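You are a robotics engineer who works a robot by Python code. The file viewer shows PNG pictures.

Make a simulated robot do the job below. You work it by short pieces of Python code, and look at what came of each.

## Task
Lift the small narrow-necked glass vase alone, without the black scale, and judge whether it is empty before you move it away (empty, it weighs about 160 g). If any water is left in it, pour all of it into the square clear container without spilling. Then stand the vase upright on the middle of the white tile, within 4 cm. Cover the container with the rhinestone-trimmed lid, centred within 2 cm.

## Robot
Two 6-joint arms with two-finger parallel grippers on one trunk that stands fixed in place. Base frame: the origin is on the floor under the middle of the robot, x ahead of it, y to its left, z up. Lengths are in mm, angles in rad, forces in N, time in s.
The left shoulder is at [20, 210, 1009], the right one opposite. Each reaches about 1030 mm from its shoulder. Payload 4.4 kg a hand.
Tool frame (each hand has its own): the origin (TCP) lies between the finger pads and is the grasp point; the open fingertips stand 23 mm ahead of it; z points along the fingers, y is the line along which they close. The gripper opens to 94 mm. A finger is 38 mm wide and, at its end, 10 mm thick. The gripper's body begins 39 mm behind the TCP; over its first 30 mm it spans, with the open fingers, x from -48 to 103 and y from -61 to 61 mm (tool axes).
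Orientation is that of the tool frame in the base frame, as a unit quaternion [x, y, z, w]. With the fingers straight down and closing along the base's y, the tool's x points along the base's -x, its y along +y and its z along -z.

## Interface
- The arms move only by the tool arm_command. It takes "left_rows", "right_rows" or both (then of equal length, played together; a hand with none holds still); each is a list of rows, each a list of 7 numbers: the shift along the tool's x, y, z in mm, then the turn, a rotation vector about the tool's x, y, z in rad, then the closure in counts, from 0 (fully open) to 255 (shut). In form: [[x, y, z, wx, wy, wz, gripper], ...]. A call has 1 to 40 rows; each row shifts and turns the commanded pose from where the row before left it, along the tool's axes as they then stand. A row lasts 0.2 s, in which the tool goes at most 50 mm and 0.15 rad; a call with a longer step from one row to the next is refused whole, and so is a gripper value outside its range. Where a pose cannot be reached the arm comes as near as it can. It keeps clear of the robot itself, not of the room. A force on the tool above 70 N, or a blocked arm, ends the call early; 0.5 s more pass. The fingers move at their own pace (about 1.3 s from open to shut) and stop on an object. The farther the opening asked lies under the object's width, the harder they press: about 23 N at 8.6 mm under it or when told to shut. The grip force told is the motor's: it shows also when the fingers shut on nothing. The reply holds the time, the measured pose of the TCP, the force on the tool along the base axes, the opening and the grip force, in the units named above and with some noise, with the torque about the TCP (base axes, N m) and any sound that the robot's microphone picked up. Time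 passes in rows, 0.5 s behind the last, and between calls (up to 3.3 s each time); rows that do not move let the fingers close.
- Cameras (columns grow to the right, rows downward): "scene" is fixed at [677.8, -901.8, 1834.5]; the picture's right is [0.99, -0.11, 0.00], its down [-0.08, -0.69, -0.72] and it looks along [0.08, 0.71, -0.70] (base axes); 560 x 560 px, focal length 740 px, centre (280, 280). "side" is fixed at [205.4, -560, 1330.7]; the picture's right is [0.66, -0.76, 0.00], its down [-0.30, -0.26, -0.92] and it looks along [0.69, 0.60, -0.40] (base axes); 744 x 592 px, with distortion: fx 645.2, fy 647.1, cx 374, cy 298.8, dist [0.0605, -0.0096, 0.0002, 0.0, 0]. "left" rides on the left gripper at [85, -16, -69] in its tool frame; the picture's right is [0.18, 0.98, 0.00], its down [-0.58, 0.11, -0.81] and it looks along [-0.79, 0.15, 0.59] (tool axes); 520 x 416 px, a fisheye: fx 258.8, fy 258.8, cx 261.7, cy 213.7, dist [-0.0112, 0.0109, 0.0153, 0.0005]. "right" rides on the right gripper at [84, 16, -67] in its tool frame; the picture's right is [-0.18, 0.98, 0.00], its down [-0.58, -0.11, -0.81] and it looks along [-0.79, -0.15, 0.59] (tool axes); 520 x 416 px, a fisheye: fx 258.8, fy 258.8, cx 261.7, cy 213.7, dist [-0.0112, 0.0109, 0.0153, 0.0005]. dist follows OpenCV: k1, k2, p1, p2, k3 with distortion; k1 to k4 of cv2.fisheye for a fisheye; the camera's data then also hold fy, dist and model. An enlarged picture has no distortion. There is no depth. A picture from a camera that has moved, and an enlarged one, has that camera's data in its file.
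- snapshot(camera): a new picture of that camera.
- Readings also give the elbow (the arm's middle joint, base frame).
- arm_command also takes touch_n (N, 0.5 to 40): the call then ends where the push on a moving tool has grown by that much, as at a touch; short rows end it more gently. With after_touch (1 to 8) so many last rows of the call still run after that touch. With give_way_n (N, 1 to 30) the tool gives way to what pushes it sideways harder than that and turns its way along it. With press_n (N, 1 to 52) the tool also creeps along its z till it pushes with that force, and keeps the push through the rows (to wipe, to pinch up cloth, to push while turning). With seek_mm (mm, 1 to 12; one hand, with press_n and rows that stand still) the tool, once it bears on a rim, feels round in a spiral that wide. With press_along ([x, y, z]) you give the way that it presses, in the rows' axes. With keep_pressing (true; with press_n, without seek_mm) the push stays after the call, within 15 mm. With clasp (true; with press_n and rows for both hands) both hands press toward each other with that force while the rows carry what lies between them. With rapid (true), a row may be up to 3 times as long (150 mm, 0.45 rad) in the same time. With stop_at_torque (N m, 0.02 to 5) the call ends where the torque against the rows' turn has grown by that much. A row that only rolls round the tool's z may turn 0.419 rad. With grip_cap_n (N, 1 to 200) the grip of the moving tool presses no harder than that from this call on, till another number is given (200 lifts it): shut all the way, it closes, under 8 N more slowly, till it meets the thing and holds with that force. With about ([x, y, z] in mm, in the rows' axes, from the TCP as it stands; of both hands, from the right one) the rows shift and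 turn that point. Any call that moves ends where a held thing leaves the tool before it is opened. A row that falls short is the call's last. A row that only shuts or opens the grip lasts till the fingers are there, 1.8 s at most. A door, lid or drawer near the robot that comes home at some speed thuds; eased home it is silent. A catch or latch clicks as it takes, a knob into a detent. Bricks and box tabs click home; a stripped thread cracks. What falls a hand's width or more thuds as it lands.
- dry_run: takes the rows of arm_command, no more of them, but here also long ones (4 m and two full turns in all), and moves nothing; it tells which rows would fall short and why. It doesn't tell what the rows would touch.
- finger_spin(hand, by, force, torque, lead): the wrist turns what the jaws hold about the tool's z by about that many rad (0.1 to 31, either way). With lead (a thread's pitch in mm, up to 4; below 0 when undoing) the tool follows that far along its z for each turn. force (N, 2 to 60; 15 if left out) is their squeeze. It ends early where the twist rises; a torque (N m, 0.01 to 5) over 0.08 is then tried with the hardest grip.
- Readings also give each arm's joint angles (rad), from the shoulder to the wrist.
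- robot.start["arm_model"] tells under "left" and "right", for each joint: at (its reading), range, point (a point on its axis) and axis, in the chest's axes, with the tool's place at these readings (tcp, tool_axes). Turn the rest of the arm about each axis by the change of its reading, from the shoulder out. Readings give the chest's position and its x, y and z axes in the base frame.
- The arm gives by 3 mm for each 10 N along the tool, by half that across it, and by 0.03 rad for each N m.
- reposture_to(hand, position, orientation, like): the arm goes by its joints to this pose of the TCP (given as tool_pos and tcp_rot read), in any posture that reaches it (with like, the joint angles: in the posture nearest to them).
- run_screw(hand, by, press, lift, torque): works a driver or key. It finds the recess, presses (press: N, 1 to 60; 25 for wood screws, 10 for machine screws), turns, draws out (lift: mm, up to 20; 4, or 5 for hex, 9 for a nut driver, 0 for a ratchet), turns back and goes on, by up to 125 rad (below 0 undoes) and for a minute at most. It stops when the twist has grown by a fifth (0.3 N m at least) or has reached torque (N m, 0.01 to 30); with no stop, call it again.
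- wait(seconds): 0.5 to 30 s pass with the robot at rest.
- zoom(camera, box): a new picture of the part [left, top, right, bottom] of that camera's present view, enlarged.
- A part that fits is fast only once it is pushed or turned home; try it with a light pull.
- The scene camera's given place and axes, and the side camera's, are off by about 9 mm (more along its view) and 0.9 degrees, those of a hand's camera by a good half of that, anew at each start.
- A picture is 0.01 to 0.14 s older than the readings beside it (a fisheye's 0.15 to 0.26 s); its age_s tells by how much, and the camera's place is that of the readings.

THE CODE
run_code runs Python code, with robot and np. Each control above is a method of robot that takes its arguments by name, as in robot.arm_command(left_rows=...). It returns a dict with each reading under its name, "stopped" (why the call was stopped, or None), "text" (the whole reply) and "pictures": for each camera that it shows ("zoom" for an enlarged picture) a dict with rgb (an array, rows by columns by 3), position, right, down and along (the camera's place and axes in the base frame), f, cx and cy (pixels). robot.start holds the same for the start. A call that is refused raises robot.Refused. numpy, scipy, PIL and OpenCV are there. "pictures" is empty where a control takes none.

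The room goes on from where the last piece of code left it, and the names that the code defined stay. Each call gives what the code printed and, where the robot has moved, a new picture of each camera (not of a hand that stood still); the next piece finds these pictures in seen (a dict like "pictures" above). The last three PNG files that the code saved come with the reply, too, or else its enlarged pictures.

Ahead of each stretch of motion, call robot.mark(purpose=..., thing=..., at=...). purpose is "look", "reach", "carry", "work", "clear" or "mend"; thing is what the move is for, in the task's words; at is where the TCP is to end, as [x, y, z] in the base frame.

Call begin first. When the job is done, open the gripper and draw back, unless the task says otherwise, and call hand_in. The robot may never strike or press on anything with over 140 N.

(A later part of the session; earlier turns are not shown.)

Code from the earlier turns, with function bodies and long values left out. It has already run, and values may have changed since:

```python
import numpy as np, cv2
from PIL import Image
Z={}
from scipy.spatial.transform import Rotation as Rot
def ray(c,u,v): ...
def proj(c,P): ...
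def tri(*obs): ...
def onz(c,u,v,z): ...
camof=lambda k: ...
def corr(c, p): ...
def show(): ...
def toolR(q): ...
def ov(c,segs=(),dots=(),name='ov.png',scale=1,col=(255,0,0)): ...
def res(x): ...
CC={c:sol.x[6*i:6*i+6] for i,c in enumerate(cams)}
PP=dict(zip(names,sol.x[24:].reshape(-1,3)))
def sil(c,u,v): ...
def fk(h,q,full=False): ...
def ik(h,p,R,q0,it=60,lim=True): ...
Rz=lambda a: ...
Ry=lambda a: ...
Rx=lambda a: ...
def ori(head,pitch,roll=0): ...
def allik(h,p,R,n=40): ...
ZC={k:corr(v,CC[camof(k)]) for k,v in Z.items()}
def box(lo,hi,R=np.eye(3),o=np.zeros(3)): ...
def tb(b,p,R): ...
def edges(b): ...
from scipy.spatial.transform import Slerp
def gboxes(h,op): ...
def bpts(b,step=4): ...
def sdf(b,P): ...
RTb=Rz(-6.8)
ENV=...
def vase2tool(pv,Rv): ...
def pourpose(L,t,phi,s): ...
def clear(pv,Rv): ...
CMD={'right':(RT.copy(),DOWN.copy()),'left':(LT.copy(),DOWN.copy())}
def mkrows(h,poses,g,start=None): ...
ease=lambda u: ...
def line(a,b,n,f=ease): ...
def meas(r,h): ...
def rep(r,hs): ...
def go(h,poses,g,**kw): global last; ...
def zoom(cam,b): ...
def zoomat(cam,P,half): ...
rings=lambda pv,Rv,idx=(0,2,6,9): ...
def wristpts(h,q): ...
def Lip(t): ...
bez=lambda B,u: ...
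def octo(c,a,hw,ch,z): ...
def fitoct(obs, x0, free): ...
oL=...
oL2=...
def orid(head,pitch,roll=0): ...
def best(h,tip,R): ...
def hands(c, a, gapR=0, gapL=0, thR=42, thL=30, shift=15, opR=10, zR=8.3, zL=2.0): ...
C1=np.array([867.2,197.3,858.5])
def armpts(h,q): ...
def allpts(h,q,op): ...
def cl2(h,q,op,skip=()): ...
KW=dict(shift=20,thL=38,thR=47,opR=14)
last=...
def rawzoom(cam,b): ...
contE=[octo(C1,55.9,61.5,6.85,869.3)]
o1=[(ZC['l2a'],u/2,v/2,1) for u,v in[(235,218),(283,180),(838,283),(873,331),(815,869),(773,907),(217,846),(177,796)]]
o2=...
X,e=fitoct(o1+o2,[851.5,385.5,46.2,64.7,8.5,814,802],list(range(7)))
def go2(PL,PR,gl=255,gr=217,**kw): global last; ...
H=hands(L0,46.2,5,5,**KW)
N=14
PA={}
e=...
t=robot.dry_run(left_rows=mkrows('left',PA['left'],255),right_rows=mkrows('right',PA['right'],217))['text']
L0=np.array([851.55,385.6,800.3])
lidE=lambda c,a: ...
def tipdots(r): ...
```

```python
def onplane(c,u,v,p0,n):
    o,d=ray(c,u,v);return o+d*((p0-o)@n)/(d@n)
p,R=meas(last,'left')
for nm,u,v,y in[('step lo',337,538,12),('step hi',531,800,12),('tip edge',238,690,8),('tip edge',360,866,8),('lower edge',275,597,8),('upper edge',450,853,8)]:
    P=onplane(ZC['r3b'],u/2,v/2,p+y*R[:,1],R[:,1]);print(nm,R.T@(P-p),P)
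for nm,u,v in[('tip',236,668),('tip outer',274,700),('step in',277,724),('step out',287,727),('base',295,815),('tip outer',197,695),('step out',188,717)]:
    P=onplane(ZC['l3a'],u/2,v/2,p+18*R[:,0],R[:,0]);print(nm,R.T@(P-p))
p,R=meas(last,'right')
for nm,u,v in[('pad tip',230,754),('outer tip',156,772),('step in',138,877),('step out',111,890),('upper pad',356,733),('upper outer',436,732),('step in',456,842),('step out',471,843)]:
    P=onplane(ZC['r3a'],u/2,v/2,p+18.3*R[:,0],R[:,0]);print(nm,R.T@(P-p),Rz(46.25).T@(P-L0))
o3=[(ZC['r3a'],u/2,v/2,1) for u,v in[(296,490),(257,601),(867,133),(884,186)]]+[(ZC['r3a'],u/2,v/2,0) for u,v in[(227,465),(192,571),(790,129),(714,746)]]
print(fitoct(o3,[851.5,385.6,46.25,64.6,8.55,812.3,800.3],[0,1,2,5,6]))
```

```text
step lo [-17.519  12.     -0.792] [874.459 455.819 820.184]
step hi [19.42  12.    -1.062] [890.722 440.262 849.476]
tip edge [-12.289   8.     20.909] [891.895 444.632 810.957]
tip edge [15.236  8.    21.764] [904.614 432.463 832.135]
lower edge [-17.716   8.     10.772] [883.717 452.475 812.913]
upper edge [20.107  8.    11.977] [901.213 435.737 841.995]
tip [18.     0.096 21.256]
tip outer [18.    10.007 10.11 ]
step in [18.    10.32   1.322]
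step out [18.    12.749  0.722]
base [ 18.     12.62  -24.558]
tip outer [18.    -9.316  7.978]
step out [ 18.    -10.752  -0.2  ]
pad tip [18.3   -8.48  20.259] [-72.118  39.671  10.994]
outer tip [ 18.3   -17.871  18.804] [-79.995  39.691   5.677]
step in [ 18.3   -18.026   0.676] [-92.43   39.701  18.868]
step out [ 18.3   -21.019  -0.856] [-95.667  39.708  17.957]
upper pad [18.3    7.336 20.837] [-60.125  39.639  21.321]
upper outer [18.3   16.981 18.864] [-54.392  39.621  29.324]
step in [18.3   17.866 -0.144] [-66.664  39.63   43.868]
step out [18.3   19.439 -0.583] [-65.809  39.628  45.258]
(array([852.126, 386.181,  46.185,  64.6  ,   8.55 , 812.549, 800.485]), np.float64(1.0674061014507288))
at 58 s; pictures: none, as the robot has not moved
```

```python
L0=np.array([851.8,385.9,800.4]);AL=46.23;n0=Rz(AL)[:,0]
PL=line(CMD['left'],(CMD['left'][0]-3.5*n0-[0,0,3.0],CMD['left'][1]),4)
PR=line(CMD['right'],(CMD['right'][0]+5.0*n0-[0,0,2.6],CMD['right'][1]),4)
r=go2(PL,PR)
if not r['stopped'] and max(np.linalg.norm(r[h+'_force']) for h in('left','right'))<5:
    ab=(CMD['right'][1].T@(L0+[0,0,6]-CMD['right'][0])).tolist()
    try:
        last=robot.arm_command(left_rows=[[0,0,0,0,0,0,255]]*6,right_rows=[[0,0,0,0,0,0,217]]*6,clasp=True,press_n=8,about=ab,keep_pressing=True)
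        rep(last,['left','right'])
    except robot.Refused as e: print('refused',e)
zoomat('scene',L0+[-10,10,10],50);zoom('right',[195,20,415,240]);zoom('left',[215,40,515,320]);
```

```text
t 59.2 stopped None ["left joints allow a turn about the tool's z of: [1.222, -4.712]", "right joints allow a turn about the tool's z of: [1.396, -4.538]"]
left [886.4 454.2 831.8] err [-1.878 -1.327  1.868] [-0.001  0.     0.   ] F [0.3, 1.4, 3.4] T [0.04, 0.0, 0.0] open 0.1 18.2 q [0.485, 1.29, 0.0, 0.614, -2.421, -0.937, -1.717]
right [783.7 346.1 829. ] err [-0.768  0.88  -0.095] [-0.001  0.004  0.001] F [-0.5, -0.9, 0.5] T [-0.02, 0.01, 0.0] open 14.6 0.3 q [-0.641, 1.545, 0.0, 0.688, -0.298, 0.396, 1.557]
t 60.7 stopped None ["left joints allow a turn about the tool's z of: [1.222, -4.712]", "right joints allow a turn about the tool's z of: [1.396, -4.538]"]
left [886.3 453.6 831.4] err [-1.978 -1.927  1.468] [ 0.005 -0.004  0.004] F [6.0, 6.5, 0.6] T [0.14, -0.12, 0.07] open 0.1 18.4 q [0.485, 1.274, 0.0, 0.651, -2.407, -0.915, -1.74]
right [784.7 346.7 829.3] err [0.232 1.48  0.205] [-0.007  0.006  0.001] F [-6.5, -6.2, 1.1] T [-0.09, 0.13, 0.02] open 15.7 2.8 q [-0.641, 1.552, 0.0, 0.667, -0.29, 0.415, 1.548]
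at 61 s; pictures: scene, right, left, side, 106_zoom.png, 107_zoom.png, 108_zoom.png
```

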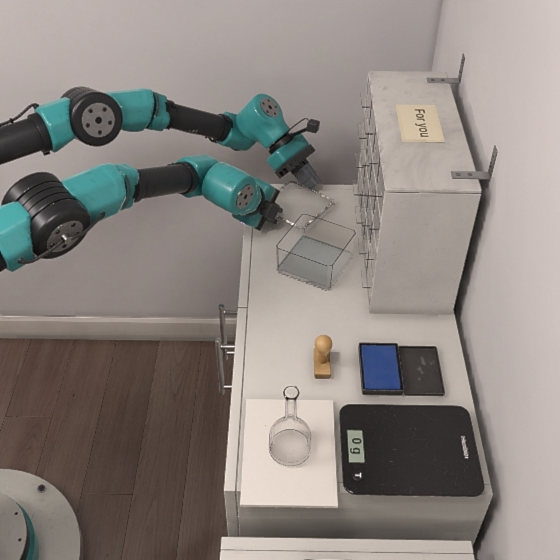

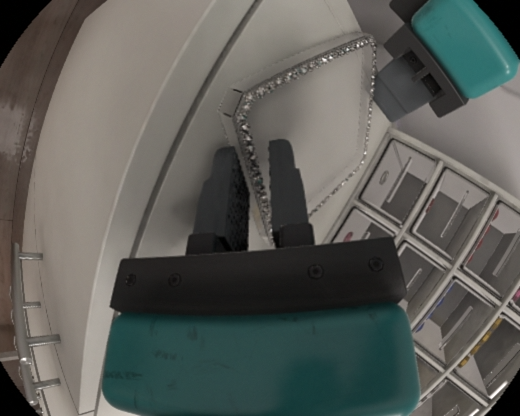

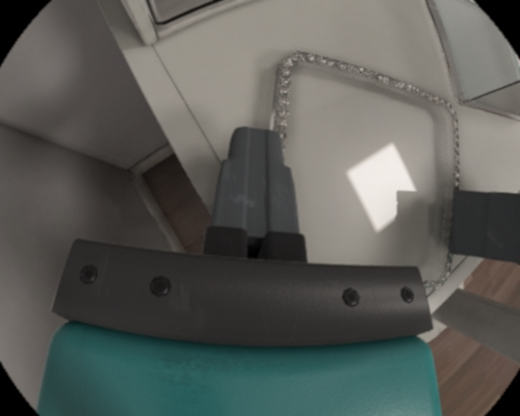

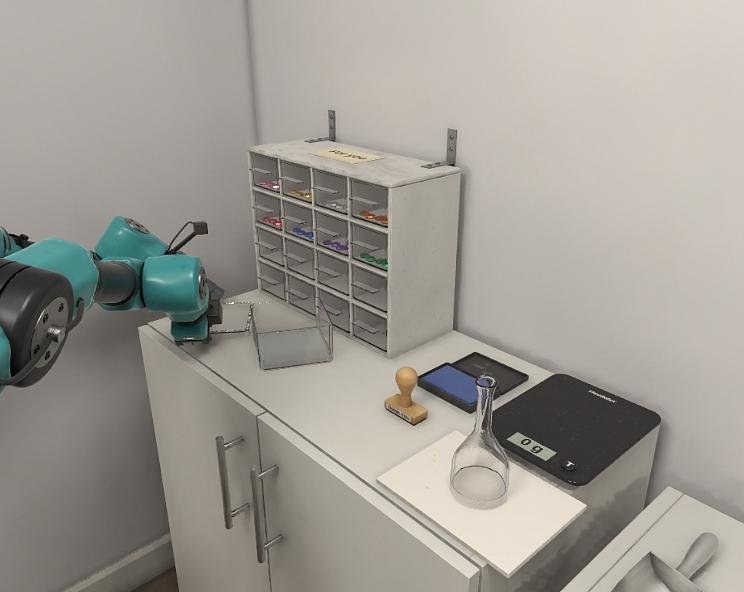

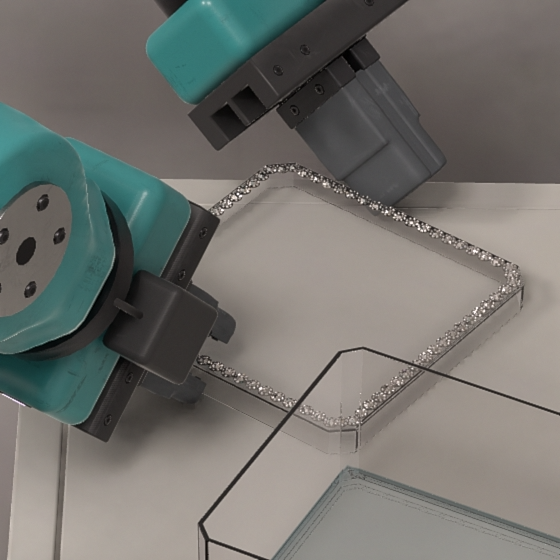

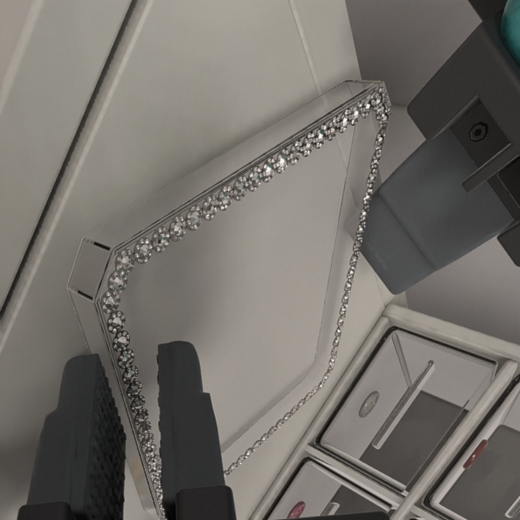

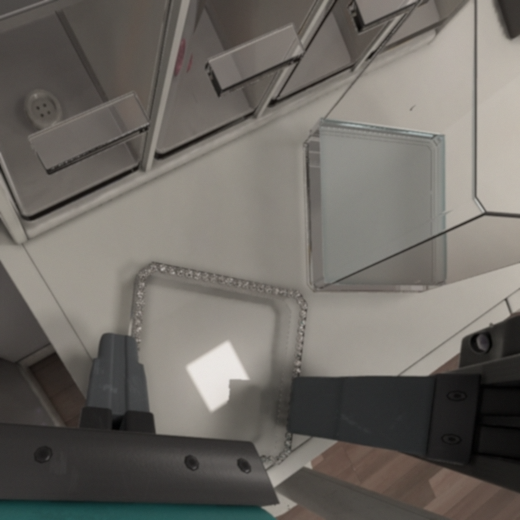

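```python
LID=[L0+[0,0,6],np.eye(3)]   # the carried point and the lid's turn since the clasp
R0={h:CMD[h][1].copy() for h in CMD};OFF={h:meas(last,h)[0]-LID[0] for h in CMD}
def clasprows(poses):
    return {h+'_rows':mkrows(h,[(p,T@R0[h]) for p,T in poses],255 if h=='left' else 217,start=(LID[0],LID[1]@R0[h])) for h in R0}
def carry(poses,n=9,**kw):
    global last,LID
    last=robot.arm_command(**clasprows(poses),clasp=True,press_n=n,about=(R0['right'].T@-OFF['right']).tolist(),keep_pressing=True,**kw)
    LID=list(poses[-1])
    for h in R0: CMD[h]=(LID[0]+LID[1]@OFF[h],LID[1]@R0[h])
    rep(last,['left','right']);return last
ref_r=zoom('right',[195,20,415,240]);ref_l=zoom('left',[215,40,515,320])
robot.mark(purpose='carry',thing='rhinestone-trimmed lid',at=(C1+[0,0,6]+Rz(9.67)@OFF['right']).tolist())
carry(line(LID,(LID[0]+[0,0,25],np.eye(3)),7))
a=zoom('right',[195,20,415,240]);b=zoom('left',[215,40,515,320])
Image.fromarray(np.vstack([np.hstack([ref_r['rgb'],a['rgb']]),np.hstack([ref_l['rgb'],b['rgb']])])).save('a.png')
ov(zoomat('scene',LID[0],50),dots=np.vstack(lidE(LID[0]-[0,0,6],AL)),name='b.png',scale=2);
```

```text
t 62.6 stopped None ["left joints allow a turn about the tool's z of: [1.222, -4.712]", "right joints allow a turn about the tool's z of: [1.396, -4.538]"]
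left [887.1 455.  855.4] err [ 0.8  1.4 -1. ] [ 0.004 -0.004  0.001] F [6.5, 5.3, -0.4] T [0.12, -0.11, 0.07] open 0.1 18.0 q [0.476, 1.236, 0.0, 0.674, -2.417, -0.92, -1.721]
right [786.  346.5 853.3] err [ 1.3 -0.2 -1. ] [-0.009  0.009  0.002] F [-7.0, -6.2, -0.9] T [-0.11, 0.16, 0.09] open 15.8 3.3 q [-0.649, 1.52, 0.0, 0.672, -0.281, 0.443, 1.545]
at 63 s; pictures: scene, right, left, side, a.png, b.png
```

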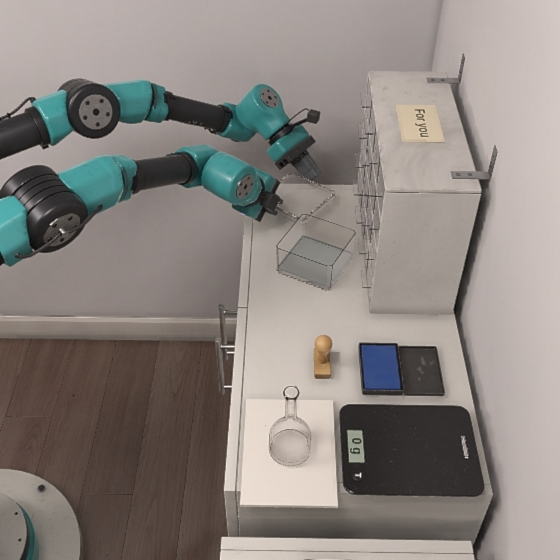

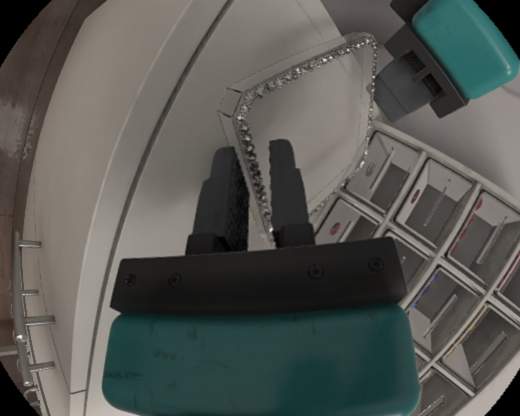

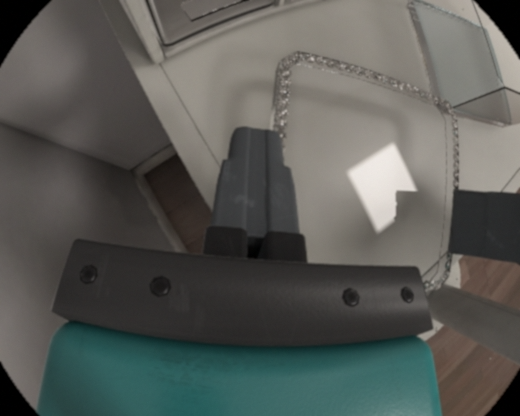

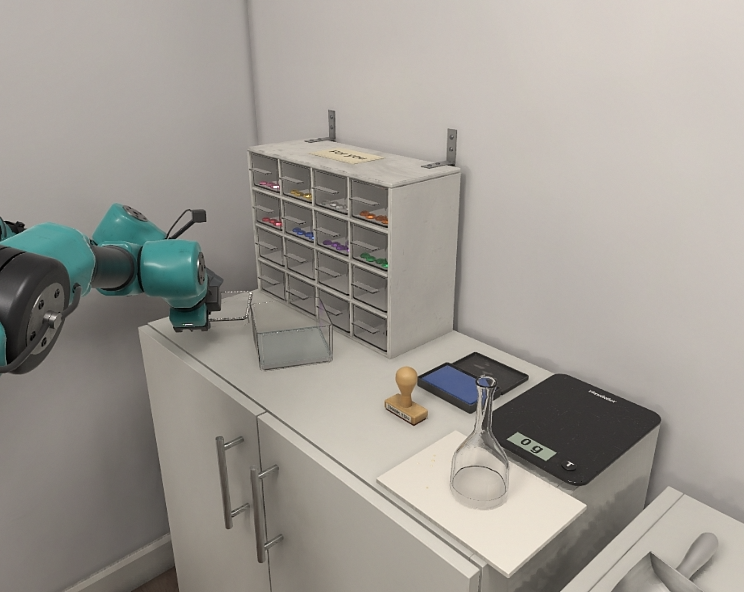

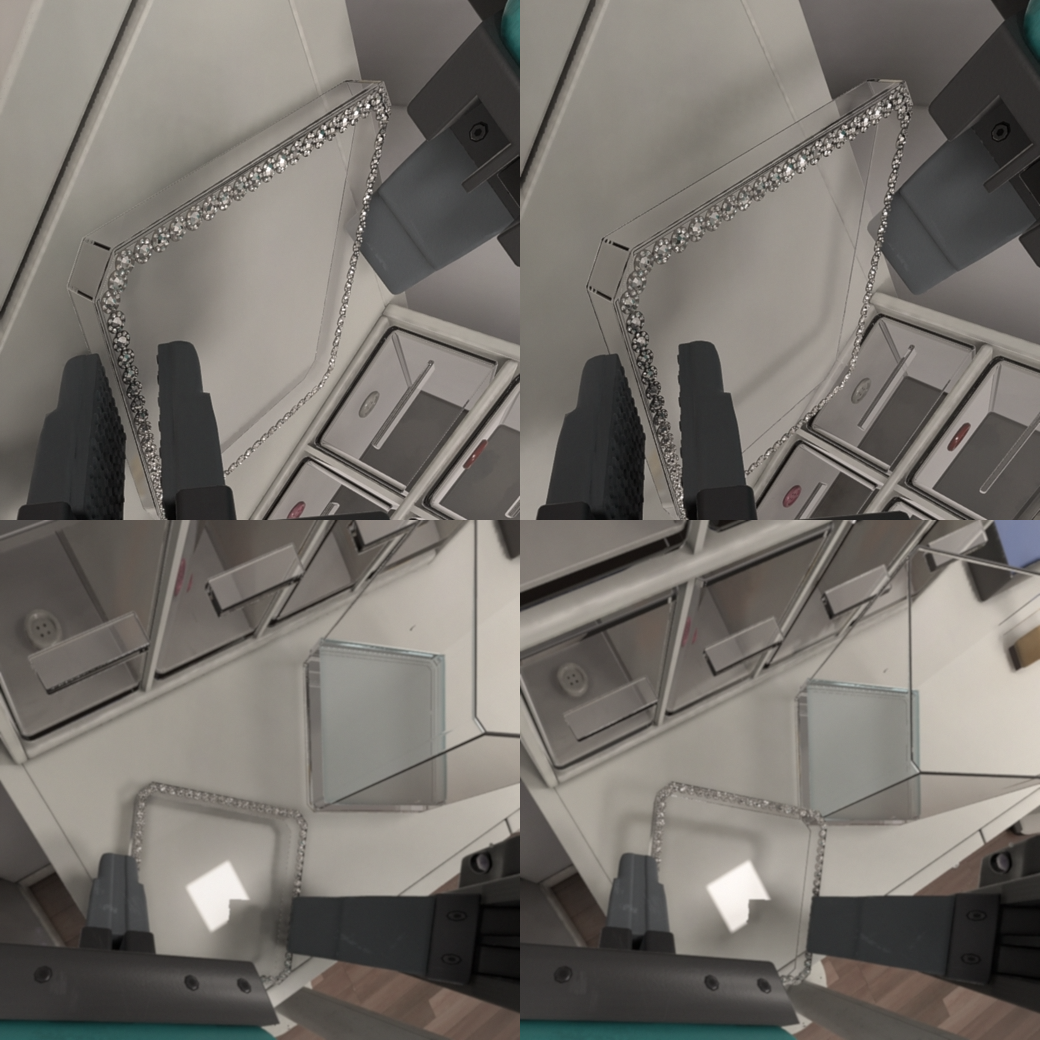

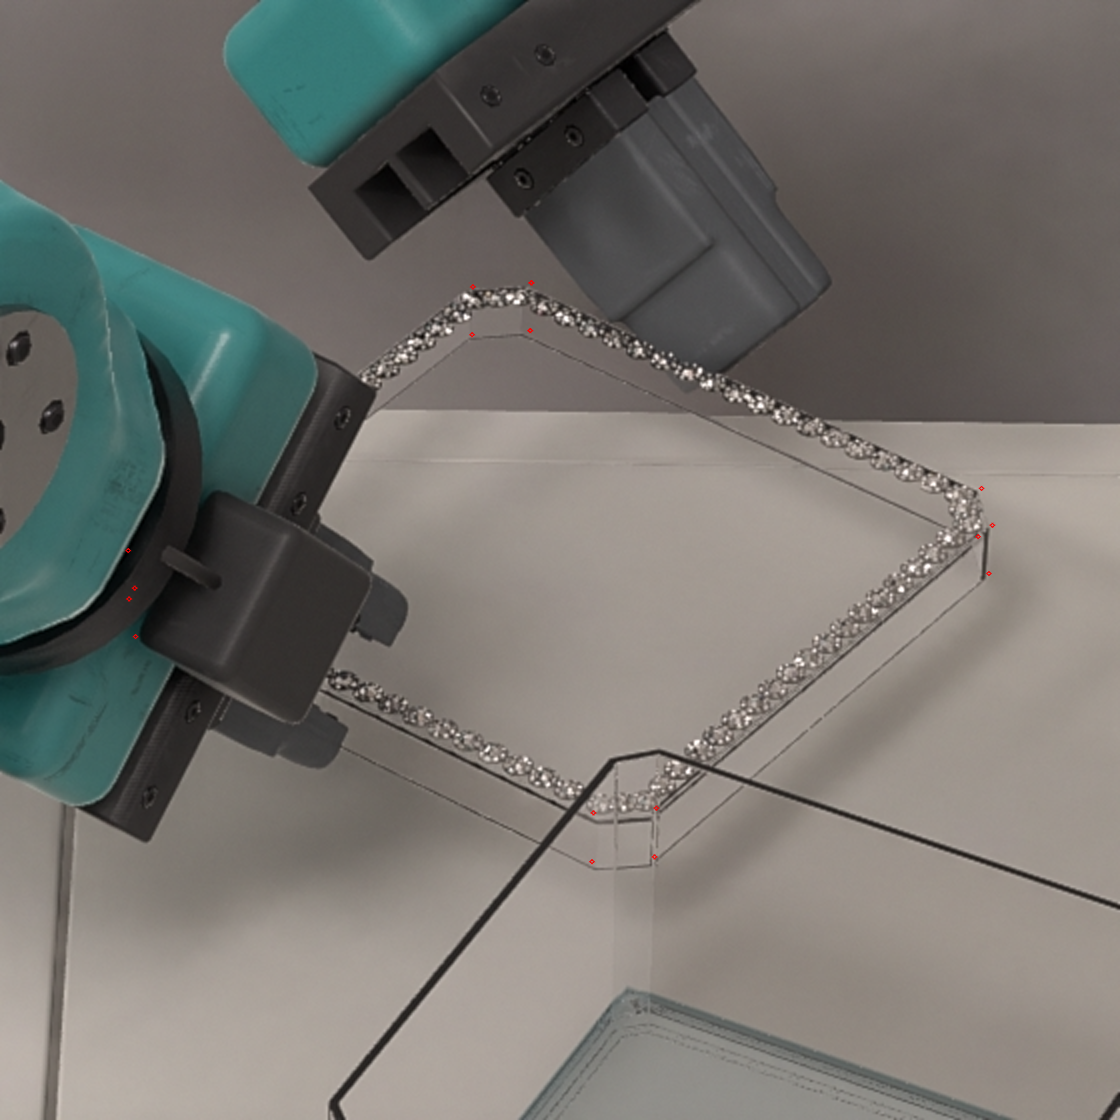

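```python
P0=LID[0].copy();P1=np.array([867.2,197.4,881.5]);N=28
poses=[];Q={h:np.array(last[h+'_joint angles']) for h in R0}
LP=bpts(box([-64.6,-64.6,-6],[64.6,64.6,6],Rz(AL)),5)
for u in np.arange(1,N+1)/N:
    s=ease(np.clip((u-.2)/.8,0,1));z=P0[2]+(898-P0[2])*ease(min(1,u/.38))+(P1[2]-898)*ease(np.clip((u-.6)/.4,0,1))
    p=np.r_[(P0+(P1-P0)*s)[:2],z];T=Rz(9.67*s);poses.append((p,T))
    for h in Q: Q[h],e=ik(h,p+T@OFF[h],T@R0[h],Q[h])
    print(p.round(),sdf(ENV['cont'],LP@T.T+p).min().round(),sdf(ENV['cab'],LP@T.T+p).min().round(),cl2('left',Q['left'],0,('lid',))[0],cl2('right',Q['right'],15,('lid',))[0])
c=corr(robot.snapshot(camera='scene')['pictures']['scene'],CC['scene'])
print('handle corners',tri((ZC['cc'],510,289),(ZC['sc'],608,74)),tri((ZC['cc'],517,369),(ZC['sc'],684,105)),tri((ZC['cc'],524,433),(ZC['sc'],613,222)))
print('lid corner to cab box',sdf(ENV['cab'],octo(P1,55.9,64.6,8.55,880)).min())
```

```text
[852. 386. 833.] 12.0 31.0 (27, 'table') (25, 'table')
[852. 386. 838.] 12.0 31.0 (32, 'table') (30, 'table')
[852. 386. 844.] 12.0 31.0 (38, 'table') (37, 'table')
[852. 386. 853.] 12.0 31.0 (47, 'table') (45, 'table')
[852. 386. 862.] 12.0 31.0 (56, 'table') (54, 'table')
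[852. 386. 871.] 12.0 31.0 (59, 'wallL') (63, 'table')
[852. 384. 880.] 11.0 30.0 (61, 'wallL') (71, 'cont')
[852. 380. 888.] 14.0 30.0 (64, 'cab') (69, 'cont')
[853. 374. 894.] 18.0 29.0 (63, 'cab') (66, 'cont')
[853. 367. 897.] 21.0 27.0 (62, 'cab') (62, 'cont')
[854. 358. 898.] 22.0 26.0 (61, 'cab') (57, 'cont')
[855. 349. 898.] 22.0 24.0 (60, 'cab') (50, 'cont')
[856. 338. 898.] 22.0 22.0 (58, 'cab') (44, 'cont')
[857. 326. 898.] 22.0 20.0 (57, 'cab') (37, 'cont')
[858. 314. 898.] 22.0 17.0 (55, 'cab') (31, 'cont')
[859. 302. 898.] 22.0 15.0 (53, 'cab') (26, 'cont')
[860. 289. 898.] 22.0 13.0 (51, 'cab') (23, 'cont')
[861. 277. 897.] 21.0 11.0 (50, 'cab') (22, 'cont')
[862. 264. 896.] 20.0 8.0 (48, 'cab') (20, 'cont')
[863. 252. 895.] 19.0 6.0 (46, 'cab') (19, 'cont')
[864. 241. 893.] 17.0 4.0 (41, 'cont') (17, 'cont')
[864. 231. 891.] 15.0 2.0 (32, 'cont') (15, 'cont')
[865. 221. 888.] 12.0 1.0 (25, 'cont') (13, 'cont')
[866. 213. 886.] 10.0 -1.0 (18, 'cont') (10, 'cont')
[866. 207. 884.] 8.0 -2.0 (13, 'cont') (9, 'cont')
[867. 202. 883.] 7.0 -3.0 (10, 'cont') (10, 'cont')
[867. 198. 882.] 6.0 -3.0 (8, 'cont') (11, 'cont')
[867. 197. 882.] 6.0 -3.0 (7, 'cont') (12, 'cont')
handle corners (array([933.875, 176.334, 919.436]), array([24.211, 24.211])) (array([927.915, 125.1  , 919.908]), array([24.272, 24.272])) (array([944.897, 180.83 , 838.964]), array([31.486, 31.486]))
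lid corner to cab box 0.49863417353807904
at 63 s; pictures: none, as the robot has not moved
```

```python
O=PP['cabb'];nx=RTb[:,0]
for d in(12,16,20):
    print('d',d)
    for k,uvs in(('sc',[(608,74),(686,106),(613,222),(692,258),(484,21),(552,50),(492,163)]),('cc',[(510,289),(517,369),(524,433),(531,522),(497,156),(504,231),(486,36),(492,104)])):
        print(k,[(RTb.T@(onplane(ZC[k],*uv,O-d*nx,nx)-O))[1:].round().tolist() for uv in uvs])
print(RTb.T@(np.array([951,213.5,880])-O))
zoomat('side',[955,215,880],70);zoomat('scene',[955,215,880],45);
```

```text
d 12
sc [[183.0, 113.0], [127.0, 114.0], [184.0, 39.0], [126.0, 40.0], [280.0, 113.0], [225.0, 113.0], [280.0, 39.0]]
cc [[211.0, 14.0], [157.0, 12.0], [111.0, 15.0], [58.0, 11.0], [314.0, 13.0], [256.0, 12.0], [411.0, 14.0], [356.0, 12.0]]
d 16
sc [[177.0, 115.0], [122.0, 116.0], [178.0, 42.0], [121.0, 43.0], [274.0, 115.0], [220.0, 115.0], [275.0, 42.0]]
cc [[180.0, 41.0], [127.0, 39.0], [82.0, 42.0], [31.0, 38.0], [280.0, 39.0], [224.0, 39.0], [375.0, 40.0], [321.0, 39.0]]
d 20
sc [[172.0, 118.0], [117.0, 119.0], [173.0, 45.0], [116.0, 46.0], [268.0, 118.0], [214.0, 118.0], [269.0, 45.0]]
cc [[149.0, 67.0], [97.0, 66.0], [54.0, 69.0], [4.0, 65.0], [246.0, 66.0], [191.0, 66.0], [338.0, 67.0], [286.0, 66.0]]
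[-22.306 163.085  78.072]
at 63 s; pictures: 120_zoom.png, 122_zoom.png
```

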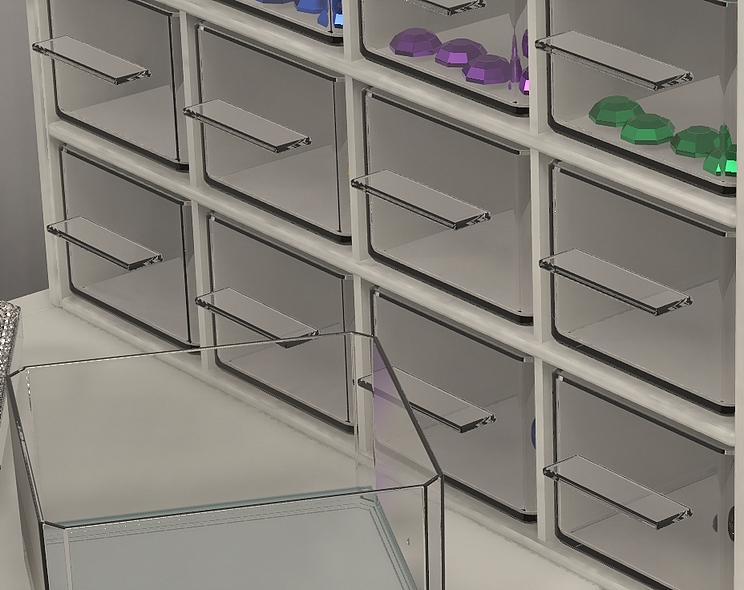

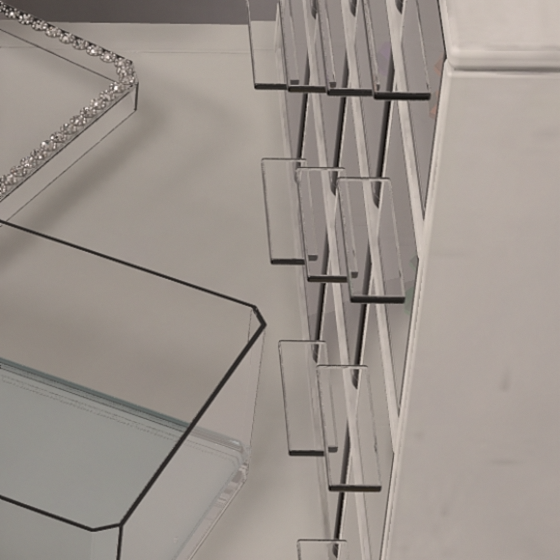

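```python
carry(poses)
def look():
    V={'c':zoomat('scene',[867,197,868],47),'s':zoomat('side',[867,197,865],62),'r':zoom('right',[185,20,415,250]),'l':zoom('left',[215,40,515,320])};return V
V=look()
ov(V['c'],name='a.png',scale=2);ov(V['r'],name='b.png',scale=2);ov(V['l'],name='c.png',scale=2);
```

```text
t 68.6 stopped None ["left joints allow a turn about the tool's z of: [0.873, -5.061]", "right joints allow a turn about the tool's z of: [2.094, -3.84]"]
left [879.  253.8 909.3] err [-10.838 -16.133   2.8  ] [-0.002 -0.003  0.006] F [-0.3, 2.0, 9.6] T [-0.03, -0.03, -0.01] open 0.1 17.8 q [0.176, 0.97, 0.0, 1.37, -1.871, -0.337, -2.042]
right [820.4 164.8 902.9] err [12.762 17.314 -1.5  ] [ 0.001 -0.002  0.001] F [0.4, 1.4, -1.1] T [0.04, -0.01, 0.02] open 14.3 0.0 q [-0.436, 1.236, 0.0, 0.935, 0.199, 0.49, 0.805]
at 69 s; pictures: scene, right, left, side, a.png, b.png, c.png
```

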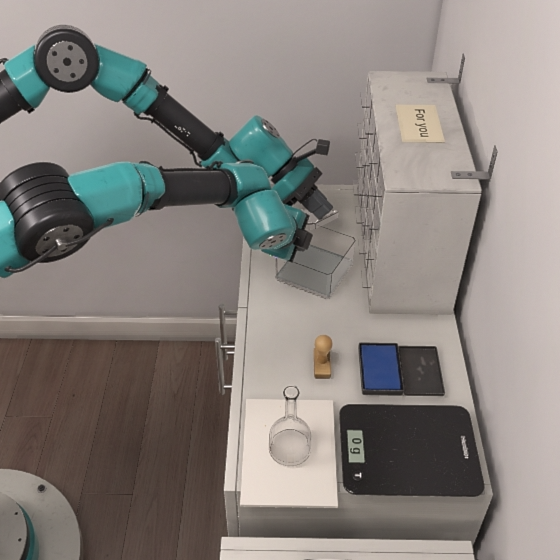

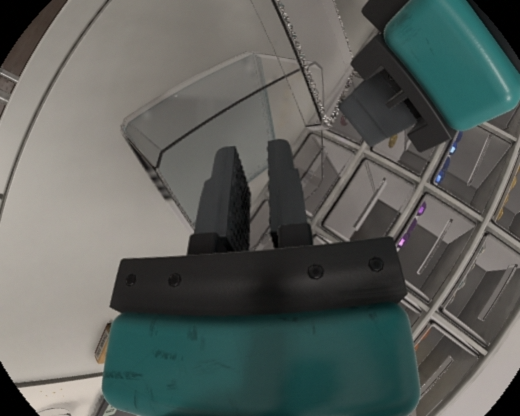

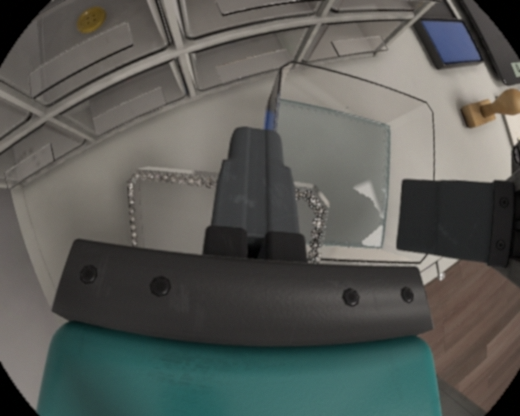

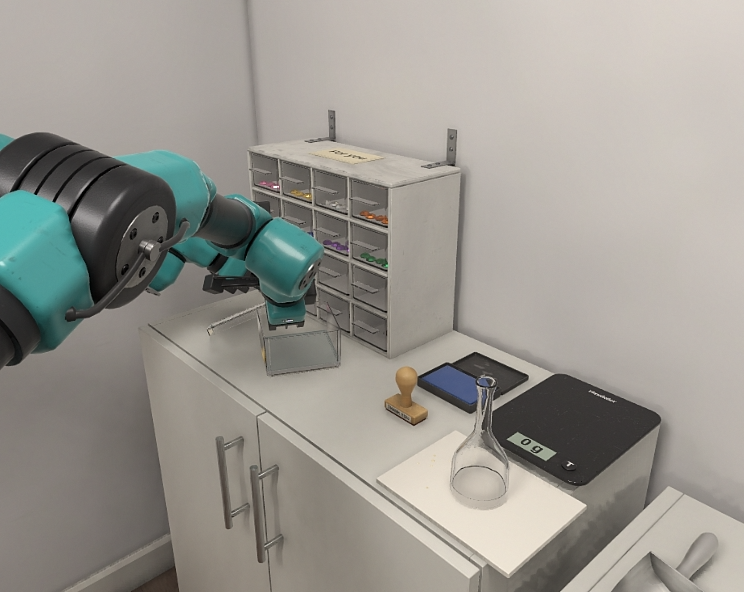

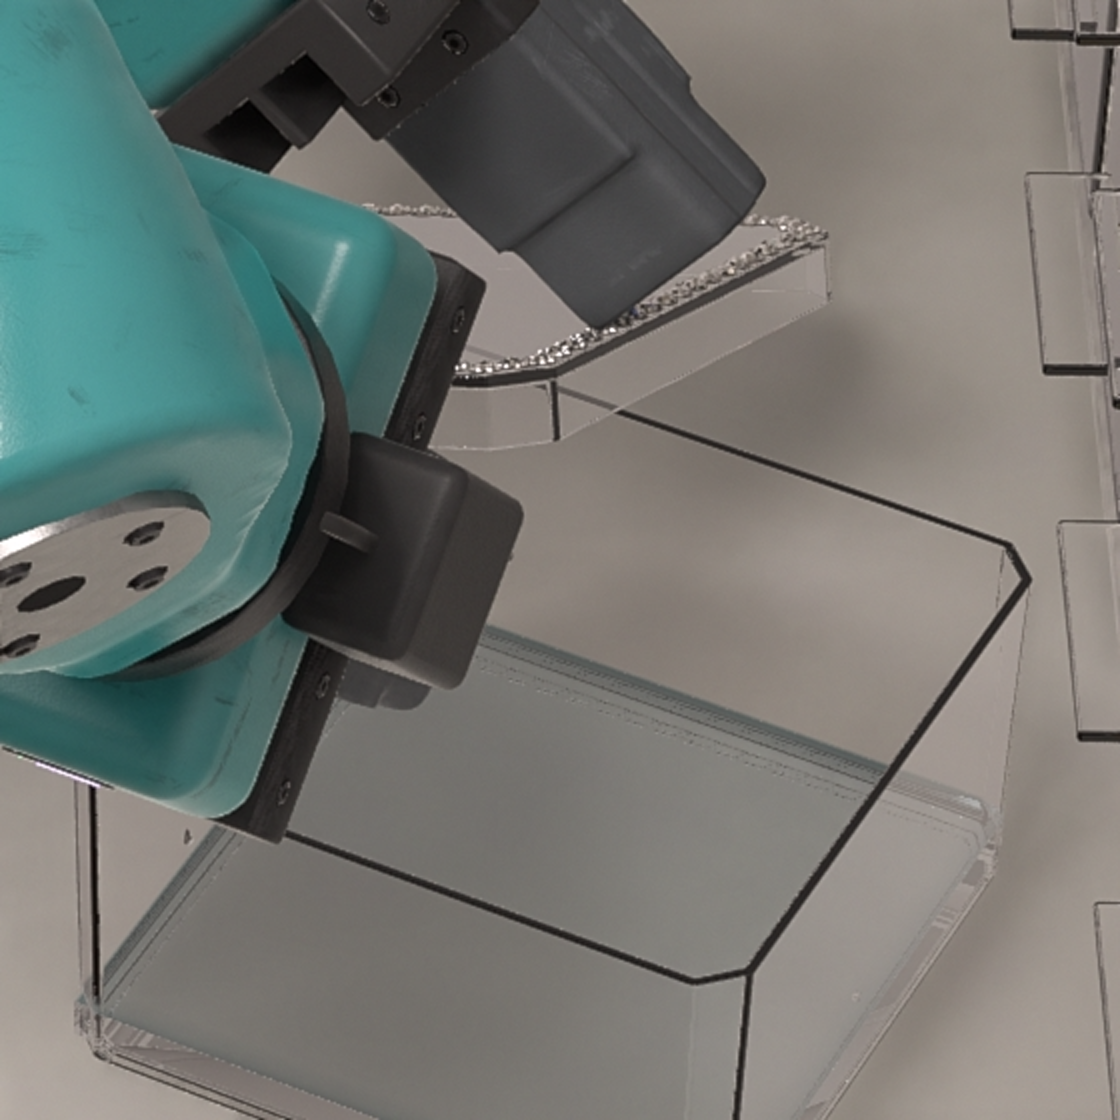

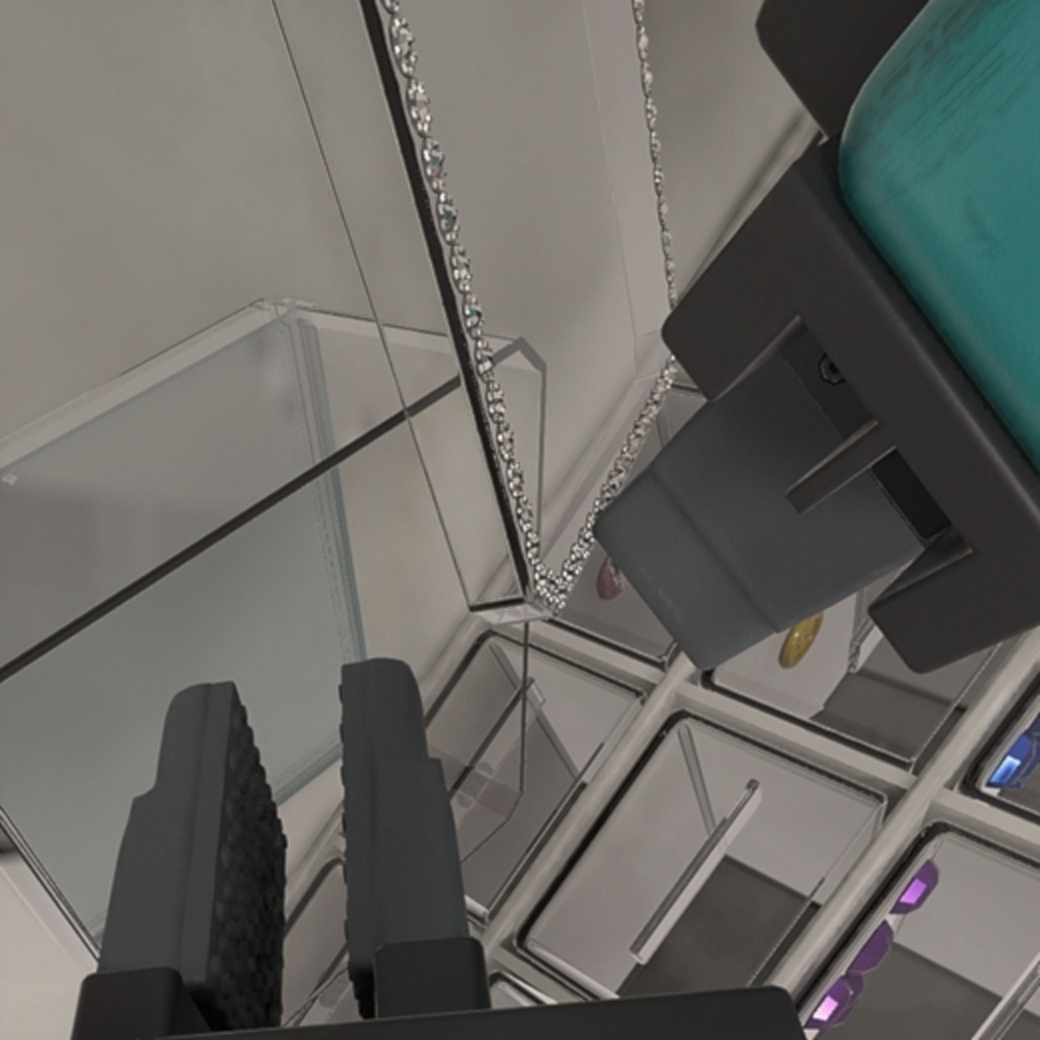

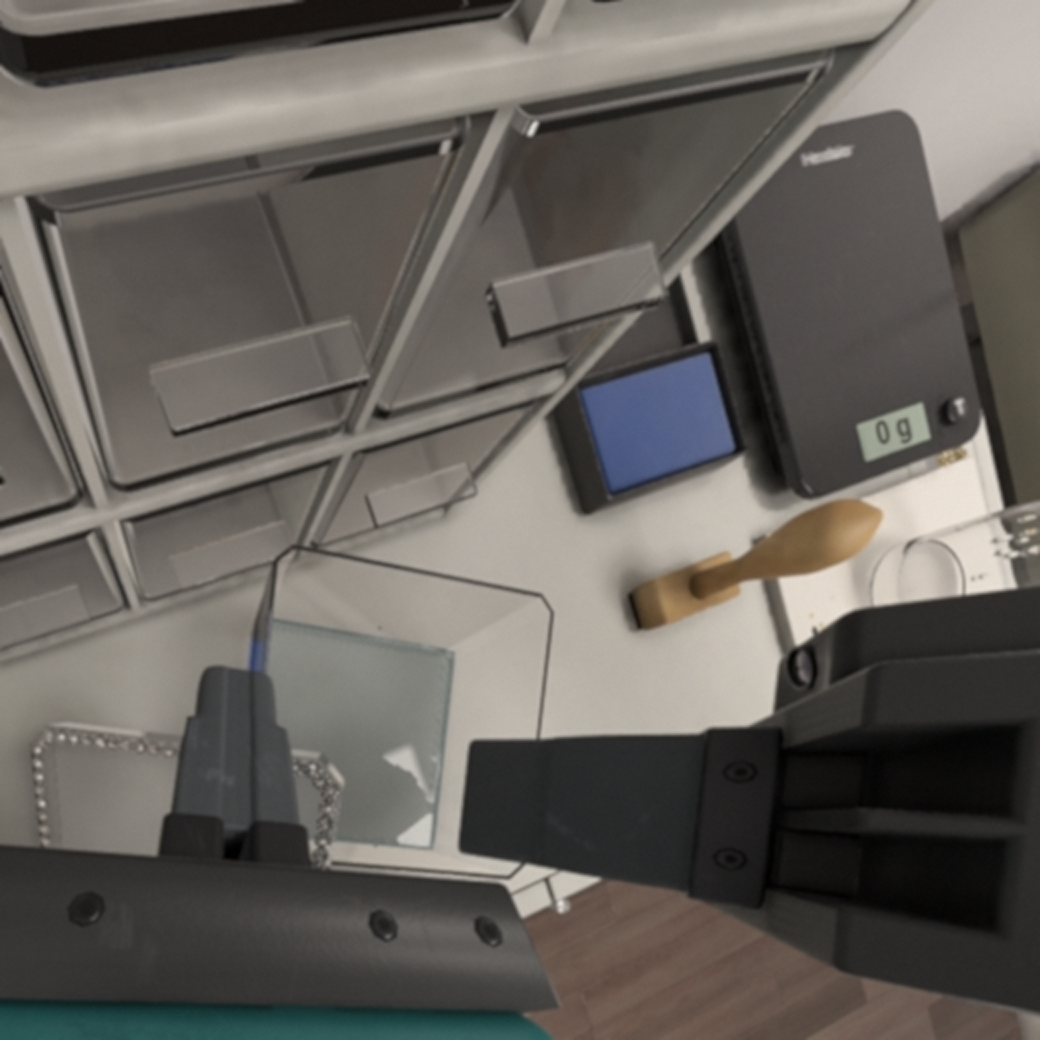

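```python
print(last['text'])
ZC['sm']=zoom('side',[195,275,355,402]);ZC['cm']=zoom('scene',[262,196,368,302]);ZC['rm']=zoom('right',[100,0,400,260])
for k in('sm','cm','rm'):ov(ZC[k],name=k+'.png',scale=2)
```

```text
t: 68.6
left_tool_pos: [879.0, 253.8, 909.3]
left_tcp_rot: [0.859, -0.261, 0.421, 0.128]
left_force: [-0.3, 2.0, 9.6]
left_still pressing with: 9
left_ft_torque: [-0.03, -0.03, -0.01]
left_opening: 0.1
left_grip_force: 17.8
left_joint angles: [0.176, 0.97, 0.0, 1.37, -1.871, -0.337, -2.042]
left_elbow: [421.4, 355.5, 1200.3]
right_tool_pos: [820.4, 164.8, 902.9]
right_tcp_rot: [0.272, 0.889, 0.351, 0.108]
right_force: [0.4, 1.4, -1.1]
right_still pressing with: 9
right_ft_torque: [0.04, -0.01, 0.02]
right_opening: 14.3
right_grip_force: 0.0
right_joint angles: [-0.436, 1.236, 0.0, 0.935, 0.199, 0.49, 0.805]
right_elbow: [430.9, -65.4, 1183.0]
left joints allow a turn about the tool's z of: [0.873, -5.061]
right joints allow a turn about the tool's z of: [2.094, -3.84]
chest position: [-0.6, 0.6, 1009.0]
chest axes: [[1.0, 0.0001, 0.0001], [-0.0001, 1.0, 0.0], [-0.0001, 0.0, 1.0]]
at 69 s; pictures: sm.png, cm.png, rm.png
```

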